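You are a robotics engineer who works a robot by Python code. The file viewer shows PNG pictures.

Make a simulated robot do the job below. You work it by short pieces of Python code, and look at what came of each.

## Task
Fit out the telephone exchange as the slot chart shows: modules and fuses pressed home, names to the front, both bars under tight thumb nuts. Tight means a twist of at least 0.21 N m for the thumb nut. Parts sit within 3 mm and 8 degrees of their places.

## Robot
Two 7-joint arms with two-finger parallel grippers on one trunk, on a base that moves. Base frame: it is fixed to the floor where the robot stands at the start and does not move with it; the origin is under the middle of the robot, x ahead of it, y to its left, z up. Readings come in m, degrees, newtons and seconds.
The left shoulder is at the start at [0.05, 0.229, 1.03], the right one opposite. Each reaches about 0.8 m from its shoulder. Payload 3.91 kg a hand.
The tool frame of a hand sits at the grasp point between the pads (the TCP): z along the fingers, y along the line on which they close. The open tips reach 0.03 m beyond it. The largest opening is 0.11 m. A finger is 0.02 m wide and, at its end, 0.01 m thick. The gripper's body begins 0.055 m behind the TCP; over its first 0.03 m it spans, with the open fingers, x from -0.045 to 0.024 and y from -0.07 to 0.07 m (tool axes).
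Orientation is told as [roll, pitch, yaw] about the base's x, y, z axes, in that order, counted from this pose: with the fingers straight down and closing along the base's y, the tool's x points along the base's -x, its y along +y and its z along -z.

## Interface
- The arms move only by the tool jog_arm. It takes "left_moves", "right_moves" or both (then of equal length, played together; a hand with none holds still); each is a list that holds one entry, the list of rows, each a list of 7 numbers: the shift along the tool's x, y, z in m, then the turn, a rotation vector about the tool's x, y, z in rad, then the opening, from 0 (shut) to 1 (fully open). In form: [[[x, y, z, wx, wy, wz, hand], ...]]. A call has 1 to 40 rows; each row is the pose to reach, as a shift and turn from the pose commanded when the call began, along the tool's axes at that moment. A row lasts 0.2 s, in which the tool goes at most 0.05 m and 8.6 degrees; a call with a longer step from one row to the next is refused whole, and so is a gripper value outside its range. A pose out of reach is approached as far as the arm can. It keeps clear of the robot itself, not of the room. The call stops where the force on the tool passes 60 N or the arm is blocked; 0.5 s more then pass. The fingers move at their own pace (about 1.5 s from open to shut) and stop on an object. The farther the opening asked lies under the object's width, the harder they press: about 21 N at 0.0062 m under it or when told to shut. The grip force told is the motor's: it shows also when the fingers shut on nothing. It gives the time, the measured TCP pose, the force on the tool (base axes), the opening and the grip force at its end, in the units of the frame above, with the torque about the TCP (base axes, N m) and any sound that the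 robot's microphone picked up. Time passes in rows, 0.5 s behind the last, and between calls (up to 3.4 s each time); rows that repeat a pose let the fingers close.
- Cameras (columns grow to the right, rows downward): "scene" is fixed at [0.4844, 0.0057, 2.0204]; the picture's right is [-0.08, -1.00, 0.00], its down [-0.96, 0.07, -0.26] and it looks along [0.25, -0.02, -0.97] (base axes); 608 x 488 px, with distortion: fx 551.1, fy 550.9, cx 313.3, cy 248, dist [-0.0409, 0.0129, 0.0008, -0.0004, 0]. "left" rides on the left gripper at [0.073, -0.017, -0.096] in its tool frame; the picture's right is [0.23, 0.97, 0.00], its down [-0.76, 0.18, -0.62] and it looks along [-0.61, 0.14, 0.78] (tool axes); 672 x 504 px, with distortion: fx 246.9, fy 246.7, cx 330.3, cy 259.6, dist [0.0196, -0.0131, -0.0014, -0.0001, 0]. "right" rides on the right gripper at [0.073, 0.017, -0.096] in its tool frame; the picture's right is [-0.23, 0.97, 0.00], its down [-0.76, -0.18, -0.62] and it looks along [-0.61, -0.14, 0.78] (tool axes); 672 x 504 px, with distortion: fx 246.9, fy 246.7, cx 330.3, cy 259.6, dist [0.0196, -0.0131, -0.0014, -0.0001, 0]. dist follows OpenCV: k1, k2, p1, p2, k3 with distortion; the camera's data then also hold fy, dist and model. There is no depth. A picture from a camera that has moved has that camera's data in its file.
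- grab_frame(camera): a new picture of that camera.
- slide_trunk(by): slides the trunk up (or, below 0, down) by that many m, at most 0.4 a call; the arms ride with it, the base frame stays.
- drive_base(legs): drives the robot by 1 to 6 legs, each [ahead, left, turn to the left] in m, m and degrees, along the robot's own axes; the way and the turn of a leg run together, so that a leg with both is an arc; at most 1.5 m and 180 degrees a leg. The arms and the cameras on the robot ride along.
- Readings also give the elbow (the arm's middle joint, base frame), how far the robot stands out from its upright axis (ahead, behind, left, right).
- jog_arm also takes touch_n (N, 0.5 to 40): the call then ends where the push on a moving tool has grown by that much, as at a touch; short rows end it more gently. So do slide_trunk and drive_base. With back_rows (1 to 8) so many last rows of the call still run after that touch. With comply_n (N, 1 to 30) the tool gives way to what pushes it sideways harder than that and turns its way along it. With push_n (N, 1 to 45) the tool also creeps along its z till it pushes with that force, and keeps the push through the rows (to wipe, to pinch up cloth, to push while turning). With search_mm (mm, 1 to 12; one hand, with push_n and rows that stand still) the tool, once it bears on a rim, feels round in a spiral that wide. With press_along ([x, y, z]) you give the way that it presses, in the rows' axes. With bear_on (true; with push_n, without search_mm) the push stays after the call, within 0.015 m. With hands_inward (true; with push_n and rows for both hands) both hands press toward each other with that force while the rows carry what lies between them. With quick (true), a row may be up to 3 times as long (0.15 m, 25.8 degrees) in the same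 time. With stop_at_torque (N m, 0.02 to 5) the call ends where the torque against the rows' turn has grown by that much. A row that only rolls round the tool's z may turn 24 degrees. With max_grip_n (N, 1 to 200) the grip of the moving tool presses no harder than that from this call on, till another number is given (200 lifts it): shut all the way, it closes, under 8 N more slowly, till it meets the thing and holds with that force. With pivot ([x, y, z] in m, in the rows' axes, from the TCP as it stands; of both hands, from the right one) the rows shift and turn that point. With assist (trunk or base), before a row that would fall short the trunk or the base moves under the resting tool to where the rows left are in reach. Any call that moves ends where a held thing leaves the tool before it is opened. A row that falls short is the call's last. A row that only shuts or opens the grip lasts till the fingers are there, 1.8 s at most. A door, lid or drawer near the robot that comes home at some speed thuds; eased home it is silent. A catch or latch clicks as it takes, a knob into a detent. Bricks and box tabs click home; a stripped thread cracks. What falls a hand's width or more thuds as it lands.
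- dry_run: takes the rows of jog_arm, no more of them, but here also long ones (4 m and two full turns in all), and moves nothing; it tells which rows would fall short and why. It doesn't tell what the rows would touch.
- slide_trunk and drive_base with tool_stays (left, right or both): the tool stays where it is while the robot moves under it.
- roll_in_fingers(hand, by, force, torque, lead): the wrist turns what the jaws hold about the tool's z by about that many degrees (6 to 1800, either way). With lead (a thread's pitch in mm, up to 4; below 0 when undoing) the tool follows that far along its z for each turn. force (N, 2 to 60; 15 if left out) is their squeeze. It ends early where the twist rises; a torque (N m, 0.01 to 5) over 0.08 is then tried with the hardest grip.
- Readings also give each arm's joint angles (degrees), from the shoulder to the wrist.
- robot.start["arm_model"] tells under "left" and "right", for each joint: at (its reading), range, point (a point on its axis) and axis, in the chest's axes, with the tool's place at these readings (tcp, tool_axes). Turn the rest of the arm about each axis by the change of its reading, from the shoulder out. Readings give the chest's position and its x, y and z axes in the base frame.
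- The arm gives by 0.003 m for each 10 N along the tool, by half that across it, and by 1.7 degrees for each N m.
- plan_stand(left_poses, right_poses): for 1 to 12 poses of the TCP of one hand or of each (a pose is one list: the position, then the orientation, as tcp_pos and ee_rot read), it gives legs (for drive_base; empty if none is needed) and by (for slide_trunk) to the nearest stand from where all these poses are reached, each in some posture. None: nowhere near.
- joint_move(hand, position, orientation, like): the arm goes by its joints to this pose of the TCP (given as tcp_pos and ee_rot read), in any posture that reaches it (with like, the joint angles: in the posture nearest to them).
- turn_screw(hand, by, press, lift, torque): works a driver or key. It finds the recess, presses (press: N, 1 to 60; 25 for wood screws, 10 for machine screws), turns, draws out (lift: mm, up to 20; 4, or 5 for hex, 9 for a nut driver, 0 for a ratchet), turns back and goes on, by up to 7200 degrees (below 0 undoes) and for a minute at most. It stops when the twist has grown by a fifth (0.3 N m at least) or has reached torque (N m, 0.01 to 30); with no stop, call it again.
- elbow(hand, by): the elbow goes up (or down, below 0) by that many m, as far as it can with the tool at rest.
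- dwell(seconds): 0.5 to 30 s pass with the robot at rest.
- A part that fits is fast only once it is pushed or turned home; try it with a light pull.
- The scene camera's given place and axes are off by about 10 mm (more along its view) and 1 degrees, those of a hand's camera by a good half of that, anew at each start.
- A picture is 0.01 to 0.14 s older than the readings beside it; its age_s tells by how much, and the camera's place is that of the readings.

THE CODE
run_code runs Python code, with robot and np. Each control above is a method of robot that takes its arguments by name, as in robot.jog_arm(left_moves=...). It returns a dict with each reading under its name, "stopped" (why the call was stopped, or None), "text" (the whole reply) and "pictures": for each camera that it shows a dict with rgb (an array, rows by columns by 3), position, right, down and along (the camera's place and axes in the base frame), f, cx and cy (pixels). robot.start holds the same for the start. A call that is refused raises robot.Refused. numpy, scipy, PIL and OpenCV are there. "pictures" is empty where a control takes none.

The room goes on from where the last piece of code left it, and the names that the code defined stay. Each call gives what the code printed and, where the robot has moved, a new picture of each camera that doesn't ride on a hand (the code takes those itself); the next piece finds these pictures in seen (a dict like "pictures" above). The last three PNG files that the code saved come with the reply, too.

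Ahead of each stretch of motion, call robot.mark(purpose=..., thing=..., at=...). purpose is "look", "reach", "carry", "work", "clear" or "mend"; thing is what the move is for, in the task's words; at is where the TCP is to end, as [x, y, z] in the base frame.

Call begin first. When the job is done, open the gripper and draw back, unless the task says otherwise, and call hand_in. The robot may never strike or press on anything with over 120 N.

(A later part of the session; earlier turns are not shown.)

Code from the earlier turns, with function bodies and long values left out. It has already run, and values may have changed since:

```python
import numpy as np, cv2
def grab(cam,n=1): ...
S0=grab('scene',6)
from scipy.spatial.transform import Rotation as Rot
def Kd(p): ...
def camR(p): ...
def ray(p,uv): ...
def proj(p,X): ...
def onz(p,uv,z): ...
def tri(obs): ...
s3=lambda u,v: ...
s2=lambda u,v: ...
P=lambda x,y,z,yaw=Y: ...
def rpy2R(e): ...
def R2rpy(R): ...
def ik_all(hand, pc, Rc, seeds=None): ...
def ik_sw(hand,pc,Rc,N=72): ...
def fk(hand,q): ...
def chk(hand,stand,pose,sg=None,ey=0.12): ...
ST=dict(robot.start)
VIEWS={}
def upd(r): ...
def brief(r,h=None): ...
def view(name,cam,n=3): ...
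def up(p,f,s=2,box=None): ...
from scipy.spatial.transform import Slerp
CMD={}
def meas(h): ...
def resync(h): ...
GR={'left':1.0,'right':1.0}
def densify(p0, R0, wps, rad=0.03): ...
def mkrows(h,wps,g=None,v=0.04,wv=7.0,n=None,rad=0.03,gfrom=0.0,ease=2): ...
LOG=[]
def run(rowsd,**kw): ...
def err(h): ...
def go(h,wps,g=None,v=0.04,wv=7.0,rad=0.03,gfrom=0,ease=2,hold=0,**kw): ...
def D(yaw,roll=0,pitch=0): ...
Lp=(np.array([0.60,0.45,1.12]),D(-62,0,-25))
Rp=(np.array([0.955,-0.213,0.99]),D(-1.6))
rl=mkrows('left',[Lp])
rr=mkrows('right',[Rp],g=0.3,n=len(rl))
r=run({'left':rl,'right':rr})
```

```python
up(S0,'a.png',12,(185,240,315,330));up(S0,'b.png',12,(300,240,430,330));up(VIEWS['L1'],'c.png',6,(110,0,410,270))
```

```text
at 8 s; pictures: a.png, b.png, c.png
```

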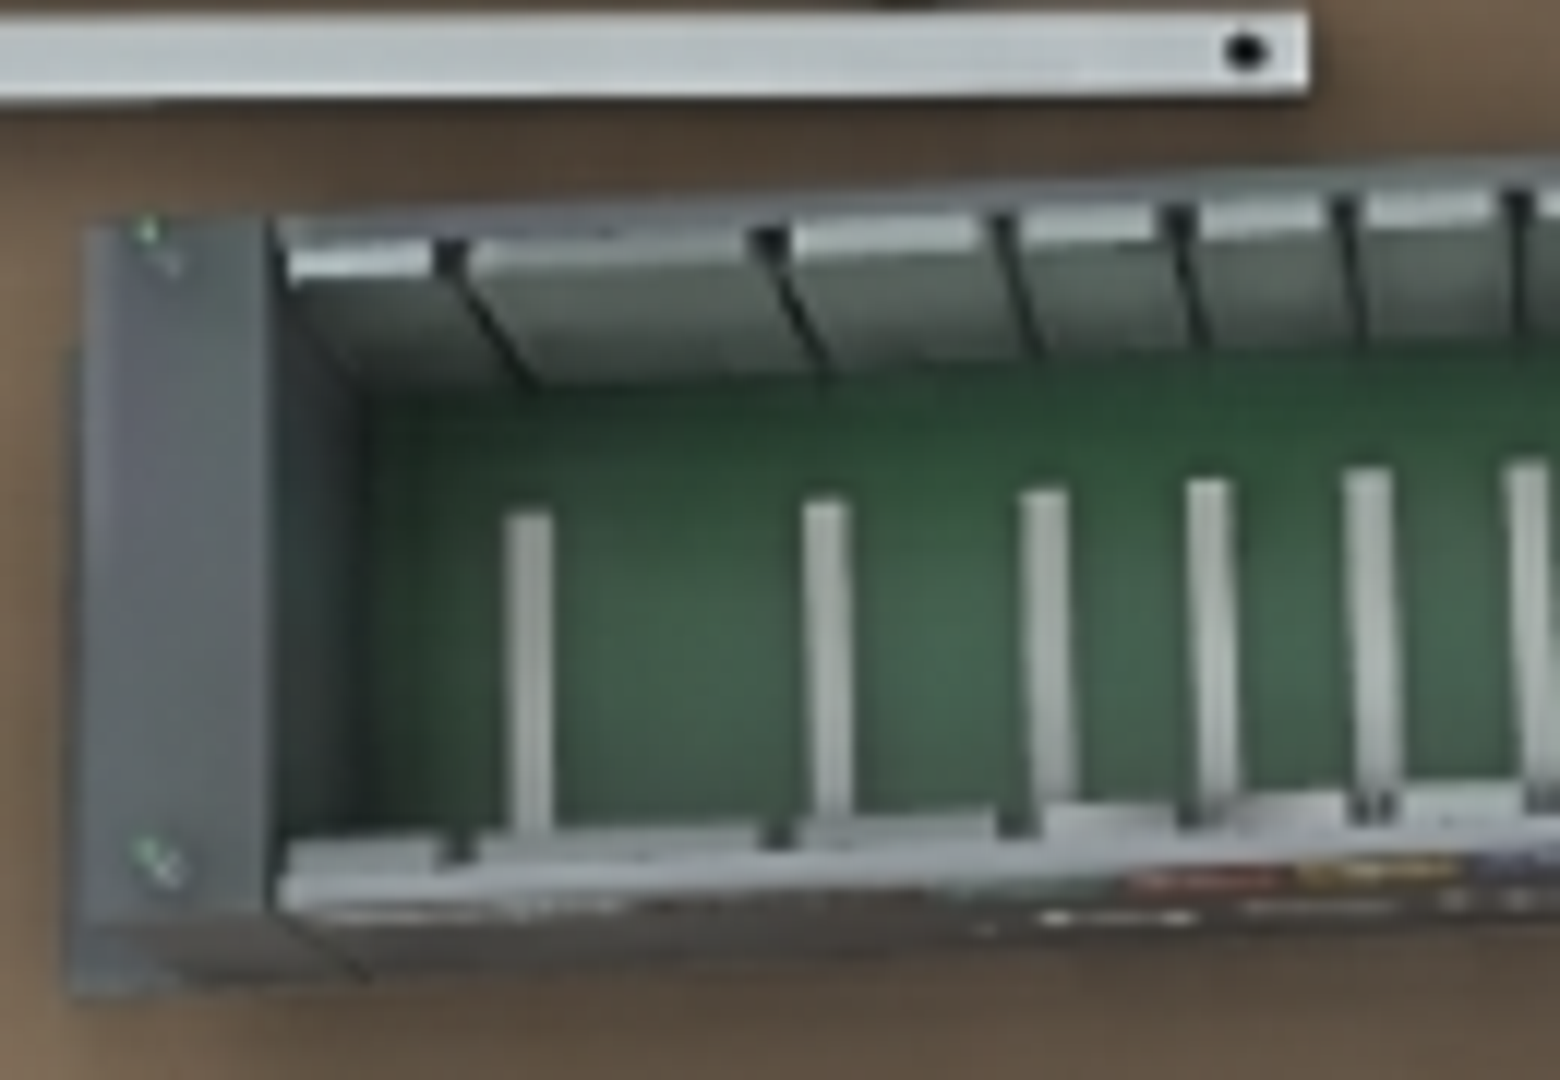

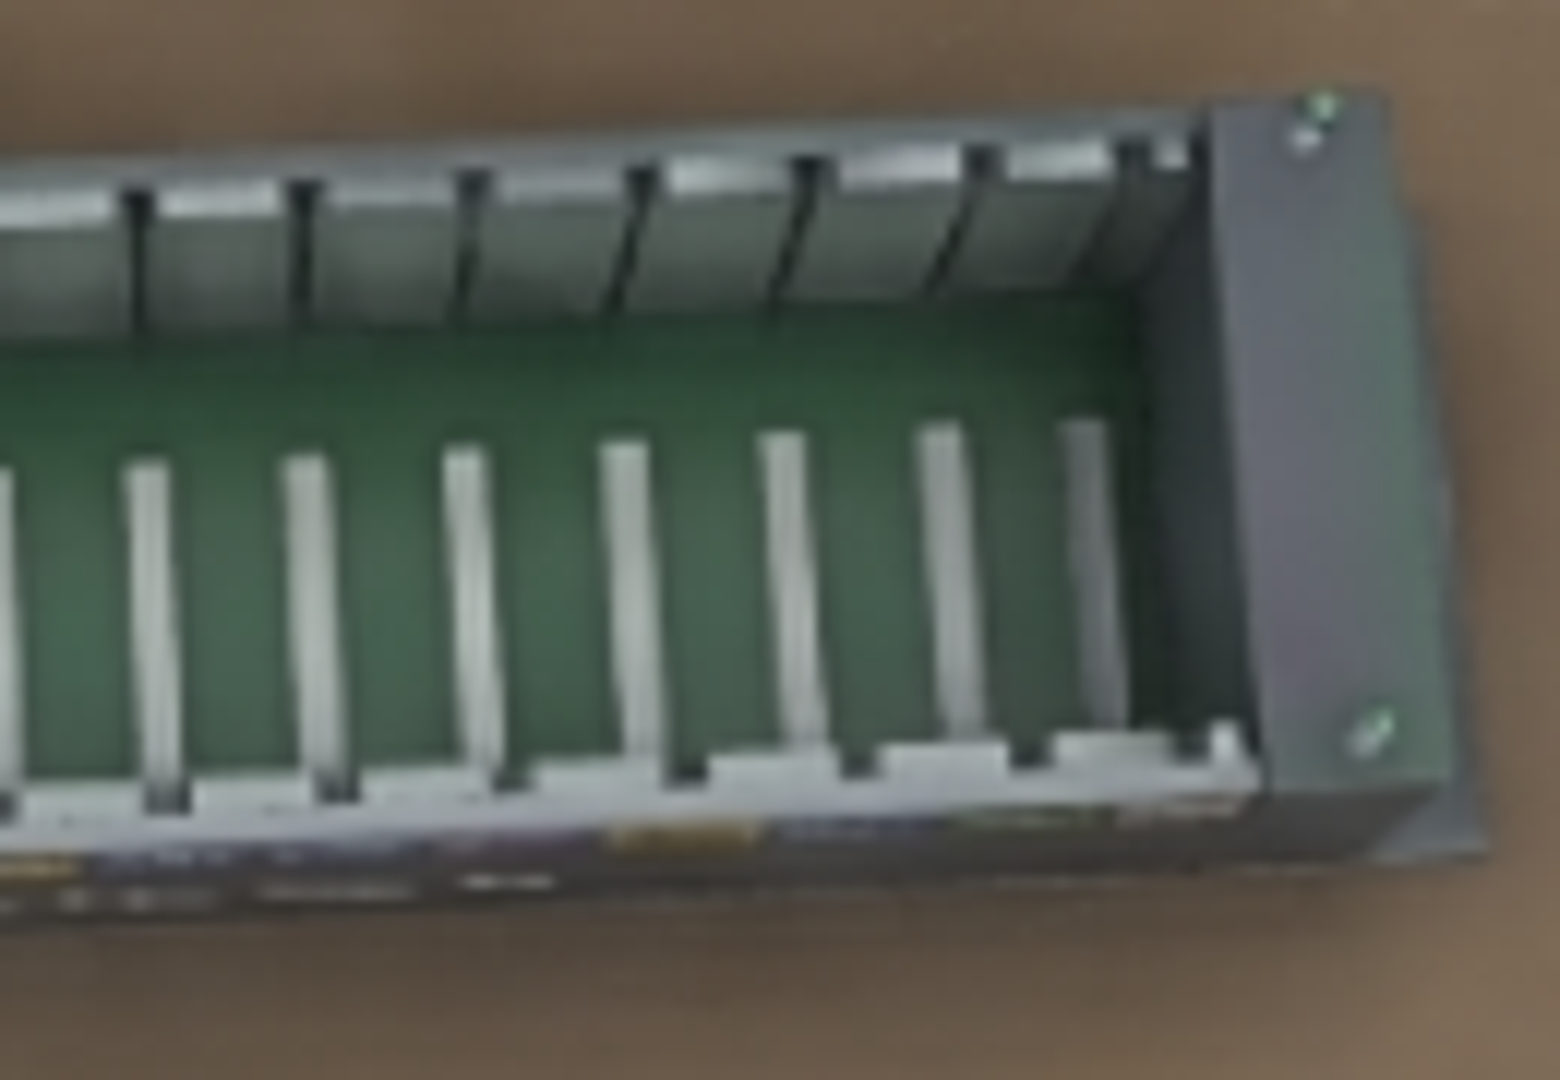

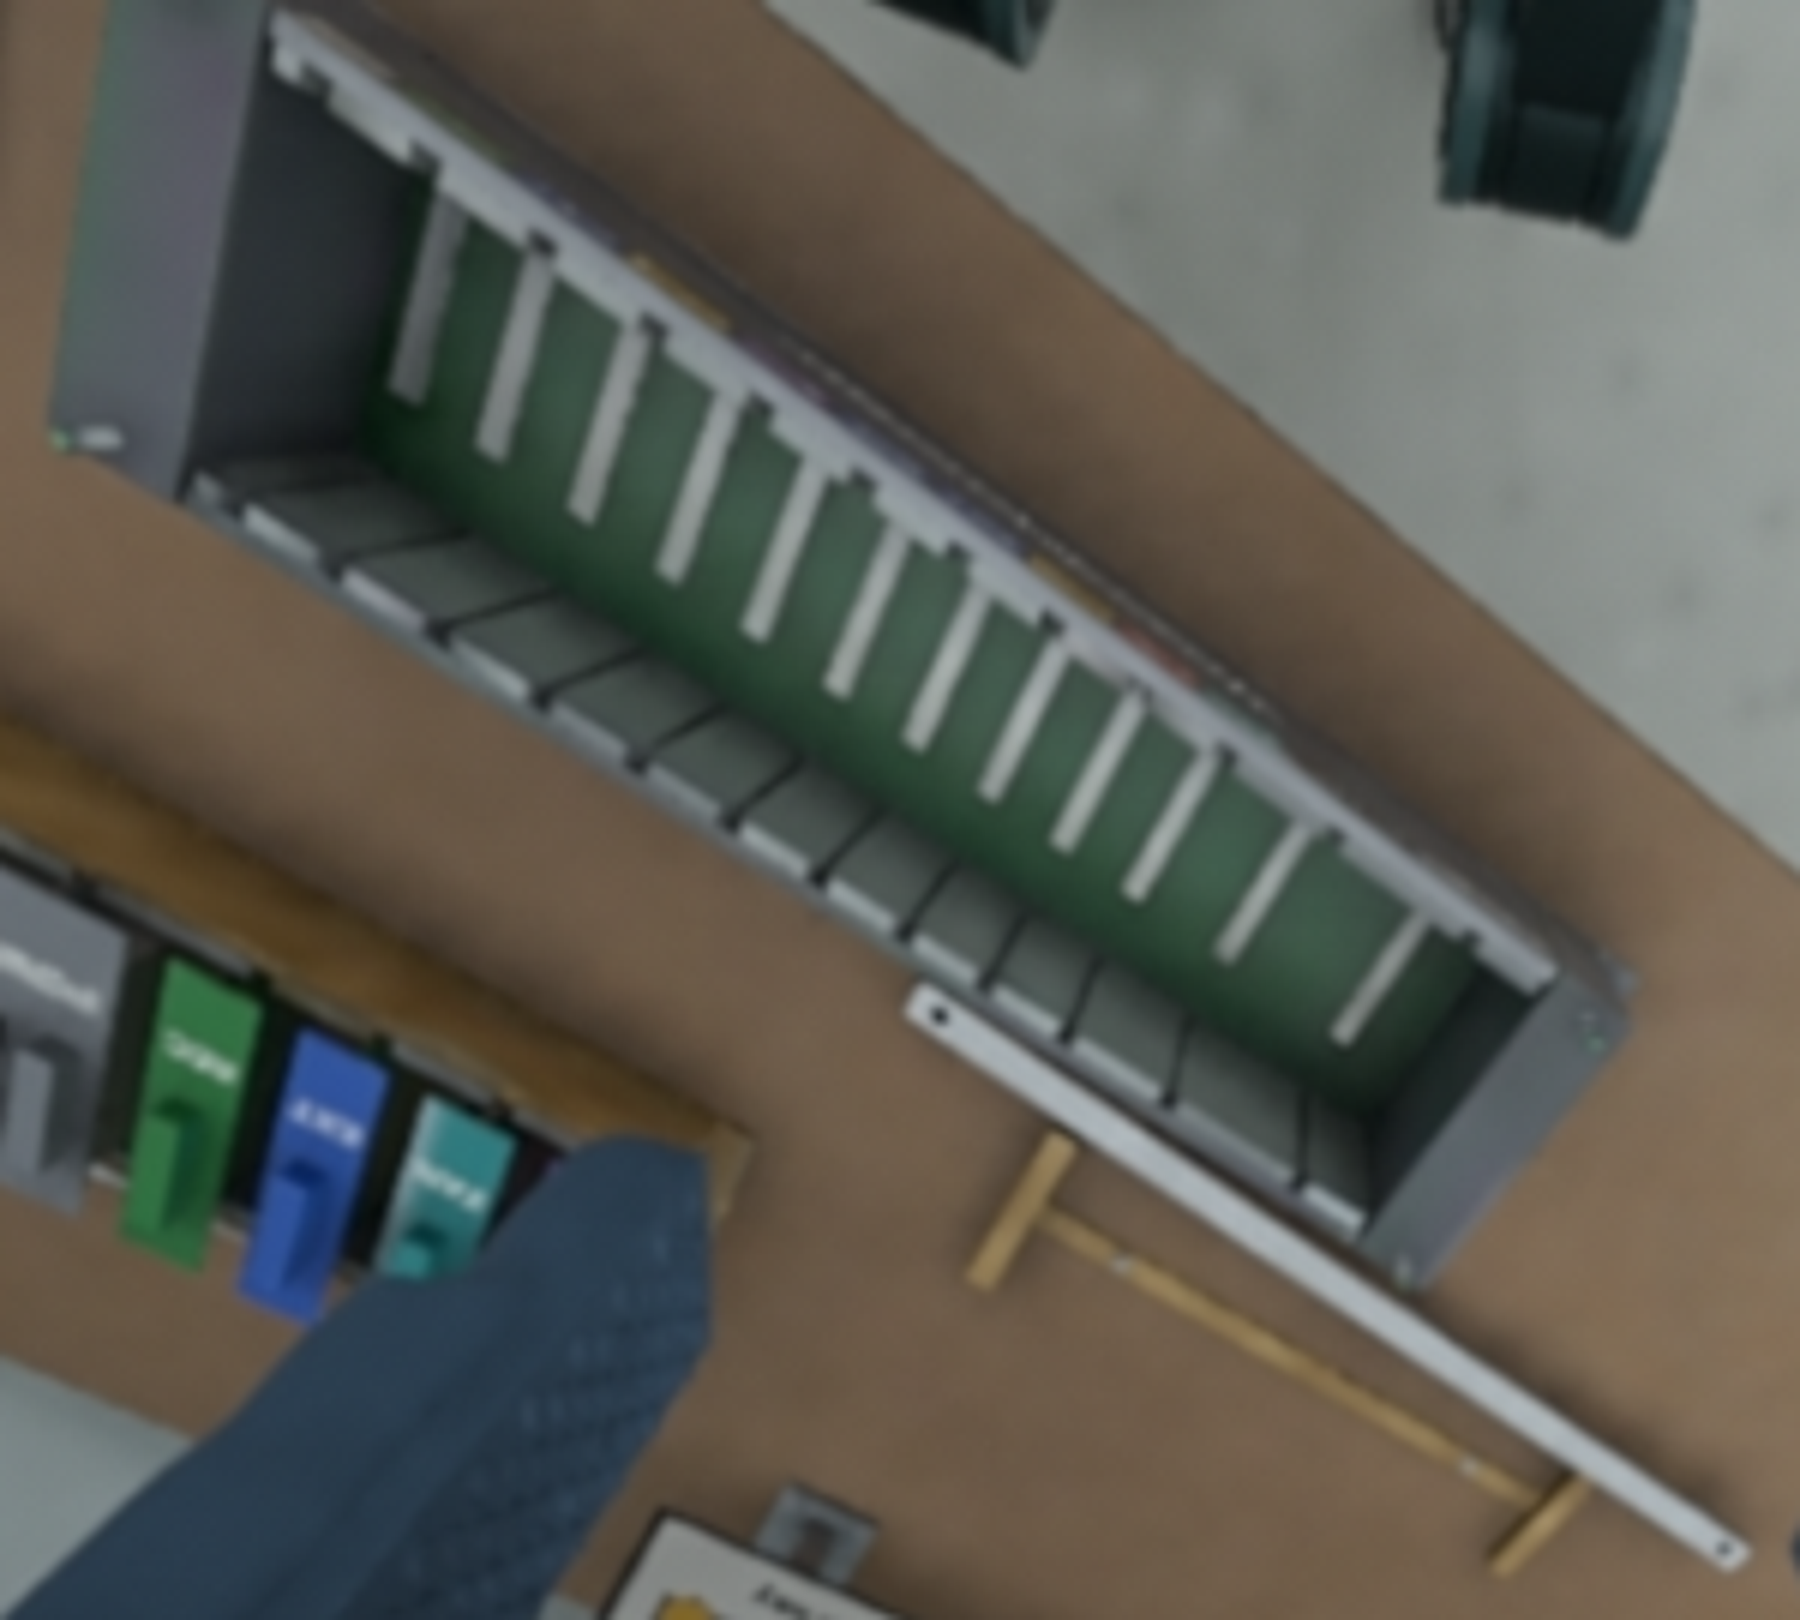

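```python
def cr(o,s): return lambda u,v:(o[0]+(u+.5)/s-.5,o[1]+(v+.5)/s-.5)
OBS=[]  # (view, point, uv, sigma)
def add(vw,f,d,sig=0.35):
    for k,uv in d.items(): OBS.append((vw,k,np.array(f(*uv)),sig))
def seq(pre,idx,l): return {f'{pre}{i}':uv for i,uv in zip(idx,l)}
a=cr((290,30),8);b=cr((450,60),8)
add('R1',a,seq('nf',range(12,5,-1),[(430,203),(582,227),(742,256),(903,286),(1062,316),(1218,344),(1371,372)]))
add('R1',b,seq('nf',range(5,0,-1),[(244,158),(393,187),(544,215),(740,251),(998,305)]))
add('R1',a,seq('nb',range(12,3,-1),[(341,848),(468,866),(605,888),(743,908),(878,928),(1011,948),(1143,968),(1273,988),(1402,1007)]))
add('R1',b,seq('nb',range(3,0,-1),[(256,786),(430,812),(658,846)]))
add('R1',a,seq('cb',range(12,2,-1),[(356,630),(470,650),(593,670),(716,691),(837,712),(958,731),(1078,749),(1195,766),(1311,786),(1429,805)]),.5)
add('R1',b,seq('cb',range(3,0,-1),[(150,565),(307,590),(512,624)]),.5)
add('R1',a,{'stFR':(258,156),'stBR':(192,860),'b1R':(1132,1113)});add('R1',b,{'stFL':(1325,362),'stBL':(929,919),'b1L':(1305,1155),'restS2':(761,1196)})
a=cr((185,240),12);b=cr((300,240),12)
add('S0',a,seq('nb',range(1,7),[(450,256),(770,244),(1001,230),(1178,221),(1345,212),(1516,207)]),.3)
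add('S0',b,seq('nb',range(7,13),[(302,197),(474,189),(642,181),(808,172),(982,163),(1132,155)]),.3)
add('S0',a,seq('nf',range(1,6),[(458,849),(778,834),(1018,821),(1200,811),(1372,805)]),.4)
add('S0',b,seq('nf',range(6,13),[(167,797),(338,786),(510,776),(686,770),(858,761),(1030,754),(1190,744)]),.4)
add('S0',a,seq('cb',range(1,7),[(529,511),(827,498),(1044,489),(1209,479),(1367,468),(1528,461)]),.4)
add('S0',b,seq('cb',range(7,13),[(307,454),(465,446),(624,440),(783,431),(939,423),(1084,419)]),.4)
add('S0',a,{'stBL':(149,229),'stFL':(150,852),'b1R':(1246,50)},.3);add('S0',b,{'stBR':(1324,104),'stFR':(1381,721)},.3)
add('S0',s3,{'b1L':(282,737),'restS1':(715,671),'restS2':(459,683),'b2R':(1478,380)})
c=cr((110,0),6)
add('L1',c,seq('nf',range(12,0,-1),[(314,87),(422,160),(540,245),(651,330),(759,410),(858,487),(955,560),(1048,630),(1137,696),(1225,760),(1331,843),(1468,944)]),.5)
add('L1',c,seq('nb',range(12,0,-1),[(236,511),(331,569),(437,634),(540,700),(636,764),(731,824),(819,880),(905,934),(986,985),(1066,1036),(1169,1100),(1298,1184)]),.5)
add('L1',c,seq('cb',range(12,0,-1),[(404,402),(489,461),(580,522),(669,582),(756,641),(836,697),(913,750),(988,800),(1061,853),(1133,900),(1224,962),(1341,1043)]),.5)
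add('L1',c,{'stBR':(61,439),'stFL':(1597,1043),'stBL':(1404,1277),'b1R':(939,1015),'b1L':(1724,1548),'restS1':(1122,1265),'restS2':(1469,1467)})
c=cr((195,120),8)
add('L2',c,{'stFL':(755,602),'stBL':(1140,829),'stBR':(385,1252),'stFR':(101,1163),'restS2':(1272,767)},.6)
add('L2',s2,{'b1L':(987,246)},.5)
add('L0',s2,{'tabFL':(1022,563),'trFR':(70,431),'trFL':(261,465),'nutA':(228,488),'nutB':(183,479),'nutC':(133,479)},.6)
add('R0',s2,{'trFR':(509,593),'trFL':(661,571),'nutA':(641,598),'nutB':(604,604),'nutC':(564,618),'stFL':(1307,560),'stBL':(1241,638)},.6)
add('L1',s2,{'tabFL':(987,433),'nutD':(165,13)},.6)
add('R1',s2,{'trFR':(290,59),'trFL':(524,97),'nutA':(486,131),'nutB':(432,122),'nutC':(368,131),'nutD':(495,192),'tabBR':(222,534)},.5)
add('R2',s2,{'tabBR':(203,679)},.8)
c=cr((400,235),10)
add('S0',c,{'trFR':(1337,622),'trFL':(508,663),'nutA':(643,530),'nutB':(838,520),'nutC':(1073,448),'nutD':(598,346)},.3)
add('S0',s3,{'tabFL':(94,1077),'tabBR':(1801,233),'tabBL':(157,307)},.5);add('L2',s2,{'tabBL':(1282,394)},.8)
# modules in holder, 0..11 from the left; corners F/B (front/back), L/R
NAMES=['MAIL','FAN','EXT','REC','POWER','TRUNK','FILTER','EXT','CPU','BATTERY','EXT','TRUNK']
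add('R2',s2,{'m0FL':(1194,83),'m0FR':(1103,101),'m0BR':(1027,429),'m0BL':(1094,418),'m1FL':(1061,116),'m1FR':(967,137),'m1BR':(930,448),'m1BL':(997,438),
'm2FL':(923,152),'m2FR':(840,173),'m2BR':(840,465),'m2BL':(899,456),'m3FL':(800,186),'m3FR':(722,207),'m3BL':(813,469),'m4FL':(684,218),'m4FR':(532,259),'m4BR':(620,506),
'm5FL':(499,267),'m5FR':(432,285),'m6FL':(404,294),'m6FR':(352,307),'m7FL':(323,315),'m7FR':(263,331),'m7BL':(461,539),'m8FL':(235,338),'m8FR':(180,353),'m8BL':(394,550),'m8BR':(351,559),
'm9FL':(154,360),'m9FR':(72,382),'m9BL':(330,562),'m9BR':(258,575),'m10FL':(47,391),'m10BL':(241,579),'m10BR':(199,587),'m11BL':(180,593),'m11BR':(143,599)},.6)
add('R1',s2,{'m0FL':(793,446),'m0BR':(743,532),'m0BL':(765,534),'m11FR':(257,379),'m11BL':(322,488),'m11BR':(298,486),'m5FL':(565,418),'m5FR':(536,415),'m5BL':(563,514),'m5BR':(538,512),'m4FL':(634,426),'m4FR':(577,420)},.6)
a=cr((295,110),10);b=cr((430,110),10)
add('S0',a,{'m0FL':(199,807),'m0FR':(331,801),'m0BL':(178,290),'m0BR':(299,285),'m2FL':(591,790),'m2FR':(720,783),'m2BL':(555,275),'m2BR':(680,271),'m4FL':(972,772),'m4FR':(1243,761),'m4BL':(922,262),'m4BR':(1186,251),'m5FL':(1302,759),'m5FR':(1433,752),'m5BL':(1249,249),'m5BR':(1372,244)},.4)
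add('S0',b,{'m8FL':(490,735),'m8FR':(622,729),'m8BL':(418,223),'m8BR':(546,218),'m11FL':(1138,706),'m11FR':(1265,701),'m11BL':(1051,198),'m11BR':(1176,194)},.4)
c=cr((110,0),6)
add('L1',c,{'m3FR':(171,957),'m3FL':(262,1003),'m3BL':(198,1273),'m3BR':(118,1238),'m2FR':(301,1027),'m2FL':(389,1073),'m2BR':(238,1293),'m1FL':(515,1137),'m1FR':(428,1094)},.6)

PAR={};SIG={}
def par(k,v,s): PAR[k]=np.atleast_1d(np.array(v,float));SIG[k]=(np.atleast_1d(np.array(v,float)).copy(),np.ones(np.size(v))*s)
rd=np.radians
par('scene',np.zeros(6),np.array([.01,.01,.02,rd(1),rd(1),rd(1)]))
for h in('left','right'): par(h,np.zeros(6),np.array([.005]*3+[rd(.6)]*3))
par('rack',[.713,.006,rd(-1.6)],1);par('zr',.875,1);par('an',.05,1);par('ano',0,.001);par('cb',[.03,.795],1);par('stud',[.055,.224,.90],1)
par('slot',np.r_[.175,.12,.08-np.arange(9)*.03,-.188],1)
par('mag',[.968,-.3,rd(-1.6)],np.array([1,1e-6,1]));par('zm',.885,1);par('Lm',.12,1)
par('mv',[.255,.21,.165,.12,.06,0,-.04,-.085,-.13,-.18,-.23,-.27],1);par('mu',np.zeros(12),.0005);par('mw',[.029,.059,.024,.049],.005)
WI=[0,0,0,0,1,0,2,0,0,3,0,0]
def loc(fr,u,v,z):
    c,s=np.cos(fr[2]),np.sin(fr[2]);return np.array([fr[0]+c*u-s*v,fr[1]+s*u+c*v,z+0*u+0*v]).T
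import re
def point(k,Q):
    if k in Q: return Q[k]
    m=re.match(r'(nf|nb|cb)(\d+)$',k)
    if m:
        s=Q['slot'][int(m[2])-1]
        if m[1]=='cb': return loc(Q['rack'],Q['cb'][0],s,Q['cb'][1])
        return loc(Q['rack'],Q['ano'][0]+Q['an'][0]*(1 if m[1]=='nb' else -1),s,Q['zr'][0])
    m=re.match(r'st([FB])([LR])$',k)
    if m: return loc(Q['rack'],Q['stud'][0]*(1 if m[1]=='B' else -1),Q['stud'][1]*(1 if m[2]=='L' else -1),Q['stud'][2])
    m=re.match(r'm(\d+)([FB])([LR])$',k)
    if m:
        i=int(m[1]);return loc(Q['mag'],Q['mu'][i]+Q['Lm'][0]/2*(1 if m[2]=='B' else -1),Q['mv'][i]+Q['mw'][WI[i]]/2*(1 if m[3]=='L' else -1),Q['zm'][0])
    return None
def cam(vn,Q=None):
    Q=Q or PAR;p=VIEWS[vn] if isinstance(vn,str) else vn;c=Q[p['cam']];R=camR(p)
    pos=p['position']+R@c[:3];R2=R@Rot.from_rotvec(c[3:]).as_matrix()
    k='v_'+vn if isinstance(vn,str) else None
    if k in Q:
        d=Q[k];Rd=Rot.from_rotvec(d[3:]).as_matrix();pos=p['tcp']+d[:3]+Rd@(pos-p['tcp']);R2=Rd@R2
    o=dict(p);o.update(position=pos,right=R2[:,0],down=R2[:,1],along=R2[:,2]);return o
EXTRA=[]
def prep():
    for vn,k,uv,s in OBS:
        if VIEWS[vn]['cam']!='scene' and 'v_'+vn not in PAR: par('v_'+vn,np.zeros(6),np.array([.0004]*3+[rd(.08)]*3))
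    for k in set(o[1] for o in OBS):
        if point(k,PAR) is None:
            ob=[(cam(o[0]),o[2]) for o in OBS if o[1]==k]
            par(k,tri(ob)[0] if len(ob)>1 else onz(ob[0][0],ob[0][1],.79),np.array([1,1,1 if len(ob)>1 else .003]))
def resid(Q):
    out=[];pts={k:point(k,Q) for k in set(o[1] for o in OBS)}
    for vn in sorted(set(o[0] for o in OBS)):
        ob=[o for o in OBS if o[0]==vn]
        out.append(((proj(cam(vn,Q),[pts[o[1]] for o in ob])-np.array([o[2] for o in ob]))/np.array([o[3] for o in ob])[:,None]).ravel())
    for f in EXTRA: out.append(f(Q))
    return np.concatenate(out)
COV={}
def solve(keys=None):
    prep();keys=keys or list(PAR);sz=[len(PAR[k]) for k in keys];ix=np.r_[0,np.cumsum(sz)]
    def un(x):
        Q=dict(PAR);Q.update({k:x[ix[i]:ix[i+1]] for i,k in enumerate(keys)});return Q
    m=np.concatenate([SIG[k][0] for k in keys]);s=np.concatenate([SIG[k][1] for k in keys])
    def f(x):
        r=resid(un(x));r=np.sign(r)*np.sqrt(2*4*(np.sqrt(1+r*r/4)-1));return np.r_[r,(x-m)/s]
    x=np.concatenate([PAR[k] for k in keys])
    for it in range(6):
        f0=f(x);J=np.array([(f(x+1e-7*e)-f0)/1e-7 for e in np.eye(len(x))]).T
        C=np.linalg.inv(J.T@J);dx=-C@J.T@f0;x=x+dx
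        if np.abs(dx).max()<2e-5:break
    PAR.update({k:v.copy() for k,v in un(x).items()});sd=np.sqrt(np.diag(C))
    for i,k in enumerate(keys):COV[k]=sd[ix[i]:ix[i+1]]
    print('rms',np.sqrt(np.mean(resid(PAR)**2)),'it',it)
def showp(keys):
    for k in keys: print(k,PAR[k],'+-',np.round(COV.get(k,0*PAR[k])*1000,2))
solve();showp(PAR)
for o in OBS:
    e=proj(cam(o[0]),point(o[1],PAR))[0]-o[2]
    if np.abs(e).max()>2.2*o[3]: print(o[0],o[1],e)
```

```text
rms 5.317133880427206 it 5
scene [-0.0039  0.0009  0.0082  0.0025 -0.003  -0.0051] +- [2.8  2.77 3.5  2.39 1.95 1.67]
left [ 0.0052 -0.0011 -0.001  -0.0012 -0.0032 -0.002 ] +- [1.4  2.66 2.35 2.36 1.99 1.91]
right [-0.0003  0.0044  0.0022 -0.0026  0.0053 -0.0009] +- [1.45 2.24 2.4  1.76 1.45 1.72]
rack [ 0.716   0.0129 -0.0192] +- [0.88 1.3  1.71]
zr [0.8796] +- [3.13]
an [0.0526] +- [0.13]
ano [0.0002] +- [0.2]
cb [0.0249 0.7933] +- [0.3  3.21]
stud [0.0539 0.222  0.9031] +- [0.2  0.49 3.11]
slot [ 0.173   0.1171  0.076   0.0449  0.015  -0.0151 -0.0448 -0.0748 -0.1049 -0.1349 -0.1648 -0.1916] +- [0.53 0.45 0.39 0.37 0.35 0.33 0.34 0.35 0.37 0.4  0.44 0.47]
mag [ 0.9741 -0.3    -0.0207] +- [1.26 0.   2.04]
zm [0.8767] +- [3.07]
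Lm [0.1234] +- [0.36]
mv [ 0.2628  0.2201  0.1768  0.1349  0.077   0.0191 -0.0278 -0.0704 -0.1091 -0.1632 -0.2141 -0.2466] +- [1.38 1.37 1.36 1.38 1.42 1.47 2.09 2.13 1.8  2.24 2.49 1.66]
mu [-0.0001  0.      0.0003  0.0003  0.0004  0.0004 -0.0001 -0.0003 -0.0003 -0.0009 -0.0005  0.0007] +- [0.31 0.3  0.27 0.28 0.26 0.27 0.39 0.4  0.32 0.4  0.42 0.39]
mw [0.0284 0.0598 0.0232 0.0449] +- [0.22 0.58 2.46 2.49]
v_R1 [-0.0001  0.0002 -0.0003 -0.0007 -0.0006 -0.0001] +- [0.37 0.36 0.35 1.06 1.2  1.04]
v_L1 [ 0.0001  0.     -0.0003 -0.0003  0.0009 -0.0001] +- [0.39 0.39 0.38 1.22 1.22 1.13]
v_L2 [ 0.0001  0.0001  0.0002 -0.0009 -0.0006  0.0005] +- [0.4  0.4  0.39 1.3  1.32 1.24]
v_L0 [-0.0001 -0.0001  0.0001 -0.0004  0.0001 -0.0004] +- [0.39 0.39 0.39 1.19 1.28 1.16]
v_R0 [-0.     -0.0001  0.0002  0.0006 -0.001  -0.0009] +- [0.39 0.39 0.38 1.2  1.26 1.21]
v_R2 [ 0.0001 -0.0001  0.0001  0.0004  0.0013  0.0011] +- [0.38 0.39 0.37 1.18 1.3  1.12]
nutD [ 0.7354 -0.3364  0.8025] +- [1.36 1.94 4.3 ]
b1R [0.8242 0.0449 0.7917] +- [1.19 1.39 3.78]
b1L [0.8474 0.489  0.8069] +- [1.21 1.47 3.24]
nutA [ 0.6928 -0.3408  0.8011] +- [1.3  1.69 3.76]
nutB [ 0.692  -0.3851  0.8015] +- [1.34 1.76 3.76]
trFL [ 0.6671 -0.3107  0.7852] +- [1.29 1.65 3.81]
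b2R [ 1.0887 -0.4711  0.79  ] +- [3.05 2.14 3.  ]
restS1 [0.8805 0.1586 0.7955] +- [3.18 1.74 7.93]
restS2 [0.8598 0.3047 0.8618] +- [1.71 2.68 4.35]
tabBL [1.2428 0.6216 0.7756] +- [3.21 2.28 4.47]
tabFL [0.6044 0.6329 0.7766] +- [1.69 2.85 5.15]
trFR [ 0.664  -0.4994  0.7862] +- [1.45 1.98 3.79]
nutC [ 0.7045 -0.4401  0.8019] +- [1.4  1.85 3.78]
tabBR [ 1.2136 -0.7755  0.7803] +- [3.08 3.35 4.21]
R1 restS2 [8.6326 2.0435]
S0 restS2 [15.042   0.4142]
L1 stBL [-0.0136  1.1665]
L1 restS2 [-8.0552 -0.4556]
L2 restS2 [42.0456 -4.6483]
R2 m0BL [-1.8631 -0.2083]
R2 m1BL [-2.1014 -0.8434]
R2 m6FL [-11.5783   0.6594]
R2 m6FR [-11.2876   0.9316]
R2 m7FL [-15.0804   1.5792]
R2 m7FR [-14.7381   1.4883]
R2 m7BL [-9.3765  0.4874]
R2 m8FL [-11.0331   0.7294]
R2 m8FR [-11.3752   0.8357]
R2 m8BL [-6.8386  0.7521]
R2 m8BR [-7.4637  0.3777]
R2 m9FL [-15.3511   1.2965]
R2 m9FR [-13.7368   1.7425]
R2 m9BL [-10.6121   1.0168]
R2 m9BR [-7.7609  0.6992]
R2 m10FL [-12.4647   1.0846]
R2 m10BL [-9.1972  0.7811]
R2 m10BR [-8.036   0.4791]
S0 m8FL [ 4.0513 -0.0722]
S0 m8FR [ 3.5418 -0.02  ]
S0 m8BL [4.1175 0.46  ]
S0 m8BR [3.6823 0.4661]
at 8 s; pictures: none, as the robot has not moved
```

```python
OBS[:]=[(o[0],'restS1',o[2],o[3]) if (o[0],o[1])==('L2','restS2') else o for o in OBS]
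PAR['mv'][6:]=[-.021,-.062,-.105,-.156,-.207,-.25];PAR['restS2']=np.array([.885,.35,.795])
solve();solve();showp(PAR)
def outl(th=2.2):
  for o in OBS:
    e=proj(cam(o[0]),point(o[1],PAR))[0]-o[2]
    if np.abs(e).max()>th*o[3]: print(o[0],o[1],e)
outl()
up(VIEWS['R2'],'a.png',8,(230,160,430,330));up(VIEWS['R1'],'b.png',8,(130,205,270,345));up(VIEWS['R1'],'c.png',8,(410,160,570,300))
```

```text
rms 0.7240508761009082 it 5
rms 0.724017682603342 it 0
scene [-0.0043  0.0001  0.0084  0.0019 -0.0026 -0.0054] +- [2.75 2.68 3.5  2.29 1.9  1.63]
left [ 0.0045 -0.0013  0.     -0.0005 -0.0024 -0.0015] +- [1.39 2.64 2.34 2.28 1.95 1.89]
right [-0.0006  0.0049  0.0039  0.0002  0.0045 -0.0012] +- [1.43 2.22 2.4  1.61 1.38 1.68]
rack [ 0.7166  0.0125 -0.019 ] +- [0.87 1.28 1.67]
zr [0.8774] +- [3.11]
an [0.0527] +- [0.13]
ano [0.0002] +- [0.2]
cb [0.0249 0.7908] +- [0.3  3.19]
stud [0.0539 0.2221 0.9014] +- [0.2  0.48 3.09]
slot [ 0.1735  0.1175  0.0764  0.0452  0.0153 -0.0149 -0.0447 -0.0748 -0.1049 -0.135  -0.1649 -0.1918] +- [0.53 0.45 0.39 0.37 0.35 0.33 0.33 0.34 0.36 0.4  0.43 0.47]
mag [ 0.9756 -0.3    -0.0196] +- [1.2  0.   1.97]
zm [0.8745] +- [3.06]
Lm [0.1235] +- [0.31]
mv [ 0.2627  0.2199  0.1764  0.1345  0.0766  0.0188 -0.0197 -0.0595 -0.1014 -0.152  -0.2045 -0.2476] +- [1.36 1.36 1.34 1.36 1.39 1.43 1.49 1.53 1.52 1.65 1.73 1.63]
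mu [-0.0003 -0.0003 -0.0001 -0.0001 -0.     -0.0001  0.0003  0.0003  0.0001 -0.0001  0.0001  0.0002] +- [0.3  0.29 0.26 0.27 0.25 0.26 0.29 0.29 0.27 0.31 0.35 0.37]
mw [0.0286 0.0598 0.0233 0.0464] +- [0.19 0.49 0.73 0.87]
v_R1 [-0.      0.0002 -0.0003 -0.0005 -0.0013  0.0003] +- [0.37 0.36 0.35 1.04 1.18 1.03]
v_L1 [ 0.0001  0.     -0.0003 -0.0004  0.001   0.0002] +- [0.39 0.39 0.38 1.21 1.22 1.13]
v_L2 [ 0.0001  0.0001  0.0001 -0.0009 -0.001   0.0006] +- [0.4  0.4  0.39 1.29 1.31 1.24]
v_L0 [-0.0002 -0.0001  0.0001 -0.0006  0.0002 -0.0006] +- [0.39 0.39 0.39 1.19 1.27 1.16]
v_R0 [-0.0001 -0.0001  0.0003  0.0009 -0.0015 -0.0005] +- [0.39 0.39 0.38 1.19 1.26 1.21]
v_R2 [ 0.     -0.0001 -0.      0.0001  0.0026  0.0003] +- [0.38 0.39 0.37 1.15 1.25 1.1 ]
nutD [ 0.7361 -0.3373  0.8   ] +- [1.33 1.92 4.28]
b1R [0.825  0.0448 0.7891] +- [1.18 1.38 3.77]
b1L [0.8478 0.4886 0.8055] +- [1.2  1.46 3.2 ]
nutA [ 0.6934 -0.3416  0.7991] +- [1.28 1.67 3.74]
nutB [ 0.6925 -0.386   0.7995] +- [1.31 1.74 3.74]
trFL [ 0.6676 -0.3115  0.7833] +- [1.26 1.63 3.79]
b2R [ 1.0888 -0.4712  0.79  ] +- [3.   2.13 3.  ]
restS1 [0.8838 0.1596 0.786 ] +- [1.36 1.39 3.77]
restS2 [0.8885 0.3597 0.784 ] +- [1.32 1.76 3.65]
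tabBL [1.2423 0.6211 0.7756] +- [3.17 2.24 4.42]
tabFL [0.6045 0.6329 0.7757] +- [1.67 2.85 5.11]
trFR [ 0.6645 -0.5006  0.7841] +- [1.42 1.96 3.77]
nutC [ 0.7051 -0.4411  0.7998] +- [1.37 1.83 3.76]
tabBR [ 1.2144 -0.7767  0.7782] +- [2.98 3.27 4.06]
L1 stBL [-0.1838  1.1237]
R0 stBL [1.0163 1.3896]
R2 m0FR [0.7342 1.3817]
R2 m1BL [-1.5783 -0.9876]
R2 m7BL [ 1.3662 -0.4958]
R2 m9BR [2.2247 0.0647]
at 8 s; pictures: a.png, b.png, c.png
```

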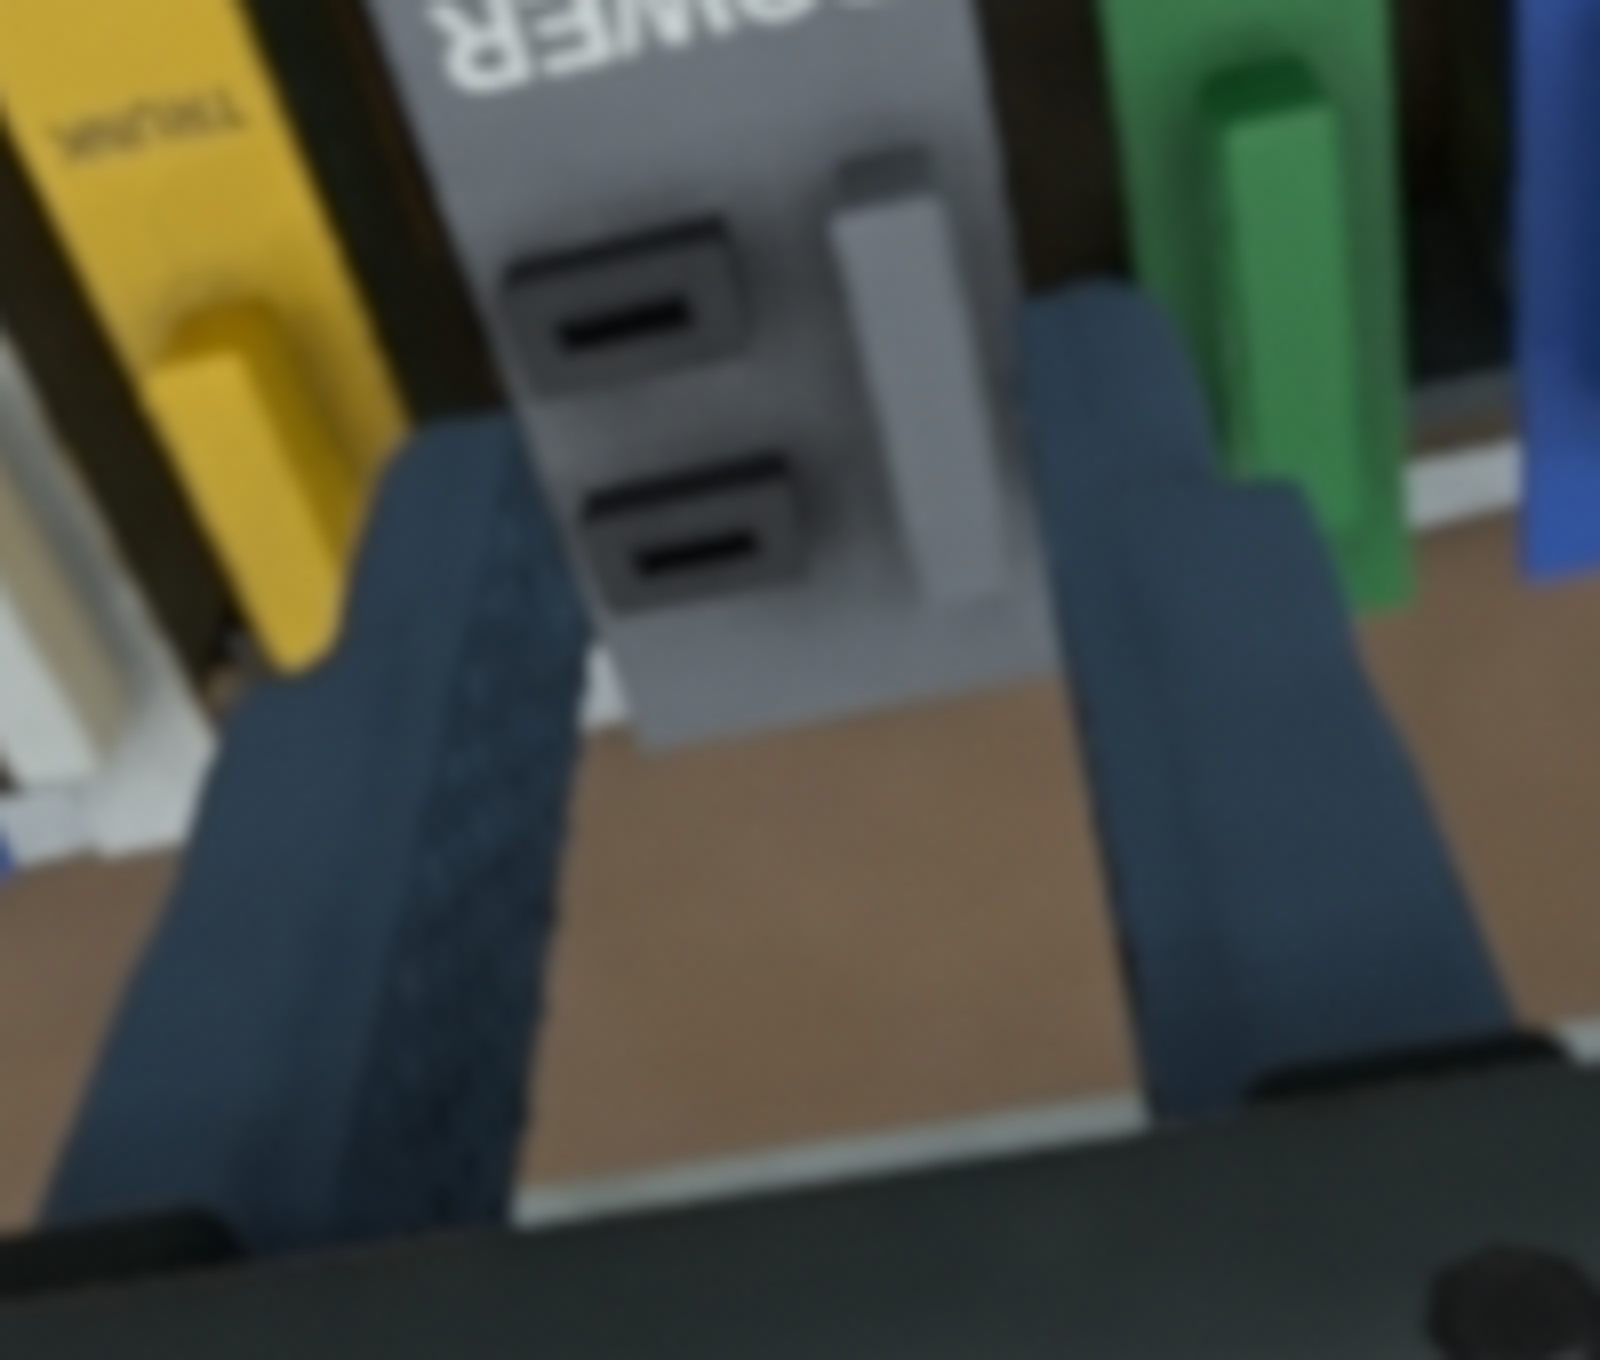

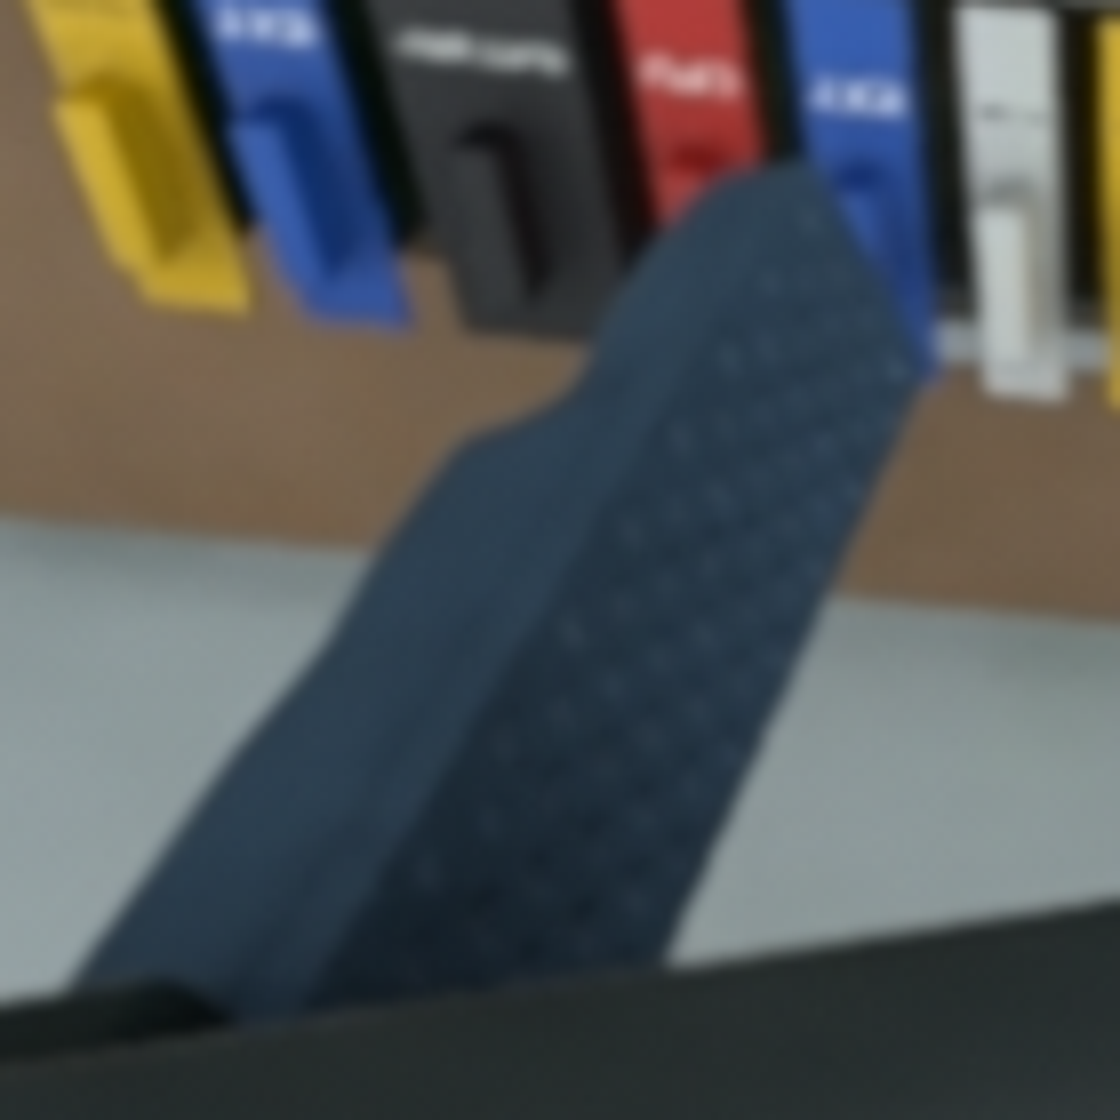

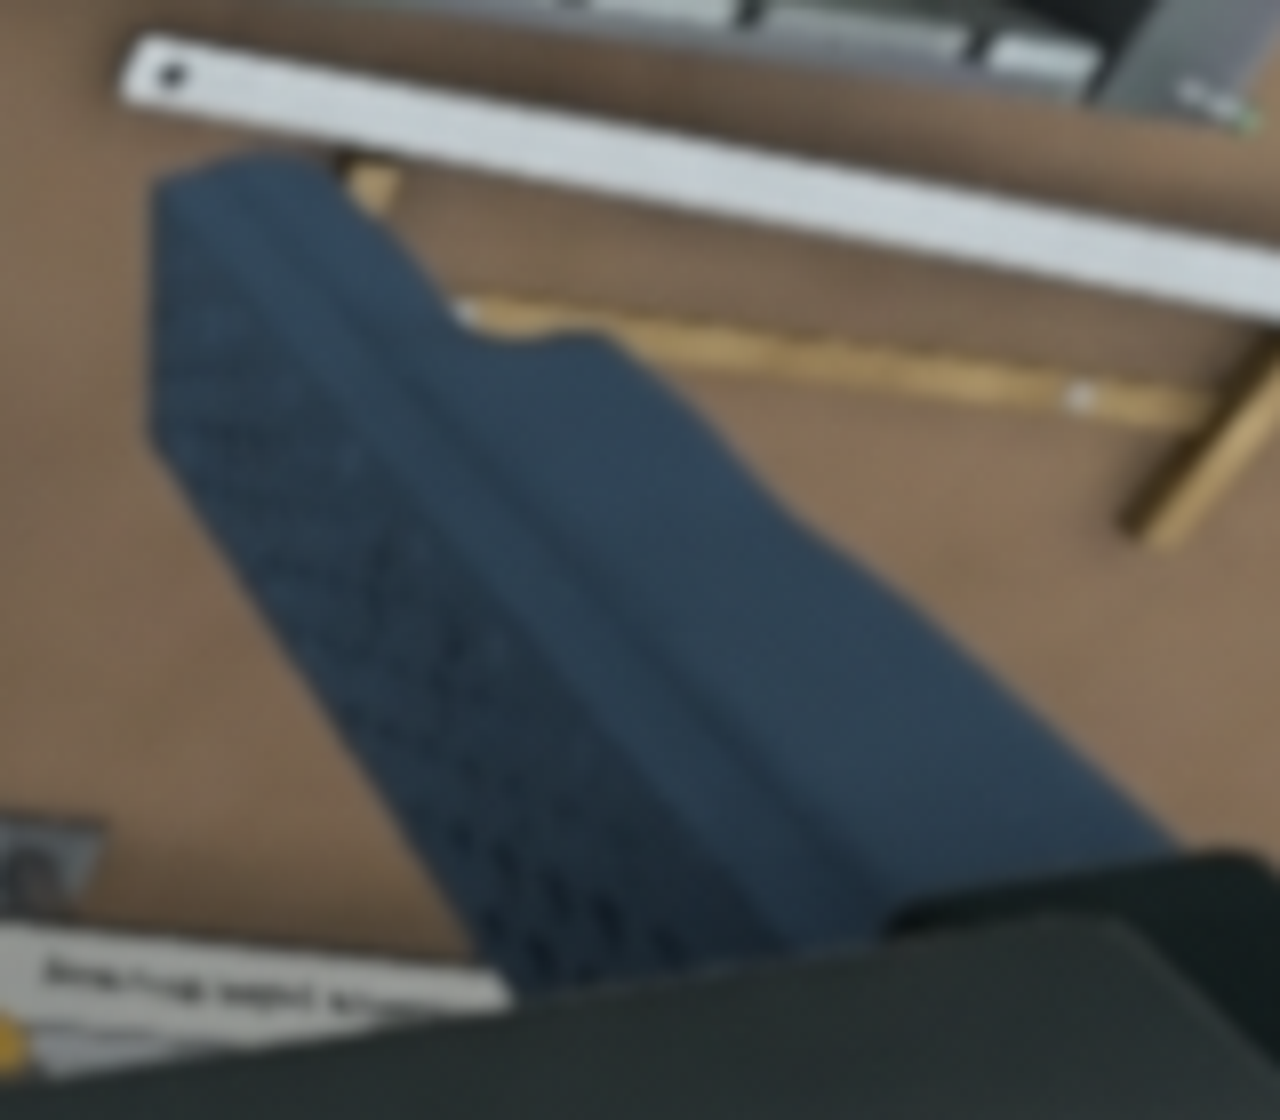

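```python
MOUNT={}
def mounts():
  for h in('left','right'):
    vs=[p for p in VIEWS.values() if p['cam']==h]
    Rs=Rot.from_matrix([rpy2R(p['ee']).T@camR(p) for p in vs]);Rm=Rs.mean().as_matrix()
    ts=np.array([(camR(p)@Rm.T).T@(p['position']-p['tcp']) for p in vs])
    MOUNT[h]=(ts.mean(0),Rm)
  return ts
print(mounts(),MOUNT)
def toolcam(h,Q=None):
    Q=Q or PAR;t,R=MOUNT[h];p=dict(VIEWS['L0' if h=='left' else 'R0']);p.update(position=t,right=R[:,0],down=R[:,1],along=R[:,2]);return cam(p,Q)
par('fing',[.01,0,.03],np.array([.001,.0004,.003]))
FO=[('right',.1102,-1,1,cr((130,205),8)(812,160)),('right',.1102,-1,-1,cr((130,205),8)(925,377)),('right',.1102,1,1,cr((410,160),8)(156,183)),('right',.1102,1,-1,cr((410,160),8)(151,437)),
('right',.0334,-1,1,cr((230,160),8)(513,410)),('right',.0334,-1,-1,cr((230,160),8)(597,610)),('right',.0334,1,1,cr((230,160),8)(1019,299)),
('left',.1101,-1,1,s2(455,386)),('left',.1101,-1,-1,s2(457,442)),('left',.1101,1,1,s2(843,466)),('left',.1101,1,-1,s2(818,516))]
def fres(Q):
    f=Q['fing'];tc={h:toolcam(h,Q) for h in('left','right')}
    return np.concatenate([(proj(tc[h],[sx*f[0],sy*(w/2+f[1]),f[2]])[0]-uv)/.6 for h,w,sy,sx,uv in FO])
print(fres(PAR).reshape(-1,2)*.6)
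EXTRA[:]=[fres]
solve();showp(['scene','left','right','fing','rack','zr','an','stud','slot','mag','zm','Lm','mv','mw','v_R2','v_R1']);print(fres(PAR).reshape(-1,2)*.6)
```

```text
[[ 0.073   0.0191 -0.0968]
 [ 0.0739  0.0191 -0.0975]
 [ 0.0733  0.019  -0.0962]] {'left': (array([ 0.0735, -0.0168, -0.0961]), array([[ 0.2276, -0.7623, -0.6059],
       [ 0.9738,  0.1782,  0.1416],
       [ 0.    , -0.6223,  0.7828]])), 'right': (array([ 0.0734,  0.0191, -0.0968]), array([[-0.2277, -0.7612, -0.6072],
       [ 0.9737, -0.1778, -0.1423],
       [ 0.0004, -0.6237,  0.7817]]))}
[[-0.1817 -3.9253]
 [ 0.6606 -3.8347]
 [-3.2066 -3.9245]
 [-3.0659 -1.8142]
 [ 0.3157 -3.6278]
 [ 0.1194  0.5881]
 [-4.1445 -2.4452]
 [-2.1    -0.5316]
 [-1.9504  3.432 ]
 [-4.5763 -0.105 ]
 [-5.7968  0.6119]]
rms 0.7747847732078833 it 4
scene [-0.0018 -0.0002  0.0108  0.001  -0.0038 -0.0053] +- [1.98 2.57 2.47 2.15 1.64 1.22]
left [ 0.002  -0.0006  0.0011  0.0023 -0.0004 -0.0002] +- [0.29 1.26 1.61 1.72 1.27 1.48]
right [-0.0014  0.0033  0.005  -0.0001  0.005  -0.0006] +- [0.24 1.26 1.56 1.49 1.27 1.32]
fing [0.0093 0.0007 0.0301] +- [0.15 0.24 2.01]
rack [ 0.716   0.0116 -0.019 ] +- [0.48 0.44 1.25]
zr [0.8767] +- [1.87]
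an [0.0526] +- [0.11]
stud [0.0538 0.2217 0.9007] +- [0.18 0.36 1.81]
slot [ 0.1732  0.1173  0.0762  0.0451  0.0152 -0.0149 -0.0447 -0.0747 -0.1048 -0.1348 -0.1647 -0.1915] +- [0.46 0.41 0.37 0.36 0.34 0.33 0.33 0.33 0.33 0.35 0.37 0.39]
mag [ 0.9748 -0.3    -0.0197] +- [0.66 0.   1.62]
zm [0.8731] +- [1.95]
Lm [0.1233] +- [0.29]
mv [ 0.2619  0.2191  0.1757  0.1339  0.076   0.0183 -0.0201 -0.0598 -0.1016 -0.1522 -0.2045 -0.2476] +- [0.54 0.52 0.45 0.46 0.47 0.51 0.64 0.69 0.68 0.91 1.05 0.88]
mw [0.0285 0.0598 0.0233 0.0463] +- [0.19 0.49 0.73 0.87]
v_R2 [ 0.0001 -0.0002  0.     -0.0002  0.0026  0.0003] +- [0.36 0.36 0.37 1.11 1.23 1.08]
v_R1 [ 0.0001  0.0002 -0.0003 -0.0004 -0.0012  0.0005] +- [0.35 0.34 0.33 1.02 1.16 0.99]
[[-0.0081 -0.1709]
 [-0.1002 -2.0531]
 [ 0.2913 -0.5329]
 [ 0.1778 -0.7453]
 [ 0.7139  0.1883]
 [-0.1451  2.2969]
 [-1.1288  0.9152]
 [ 0.0121 -0.5597]
 [-0.1168  1.5462]
 [ 0.1681  0.3362]
 [-0.52   -0.5313]]
at 8 s; pictures: none, as the robot has not moved
```

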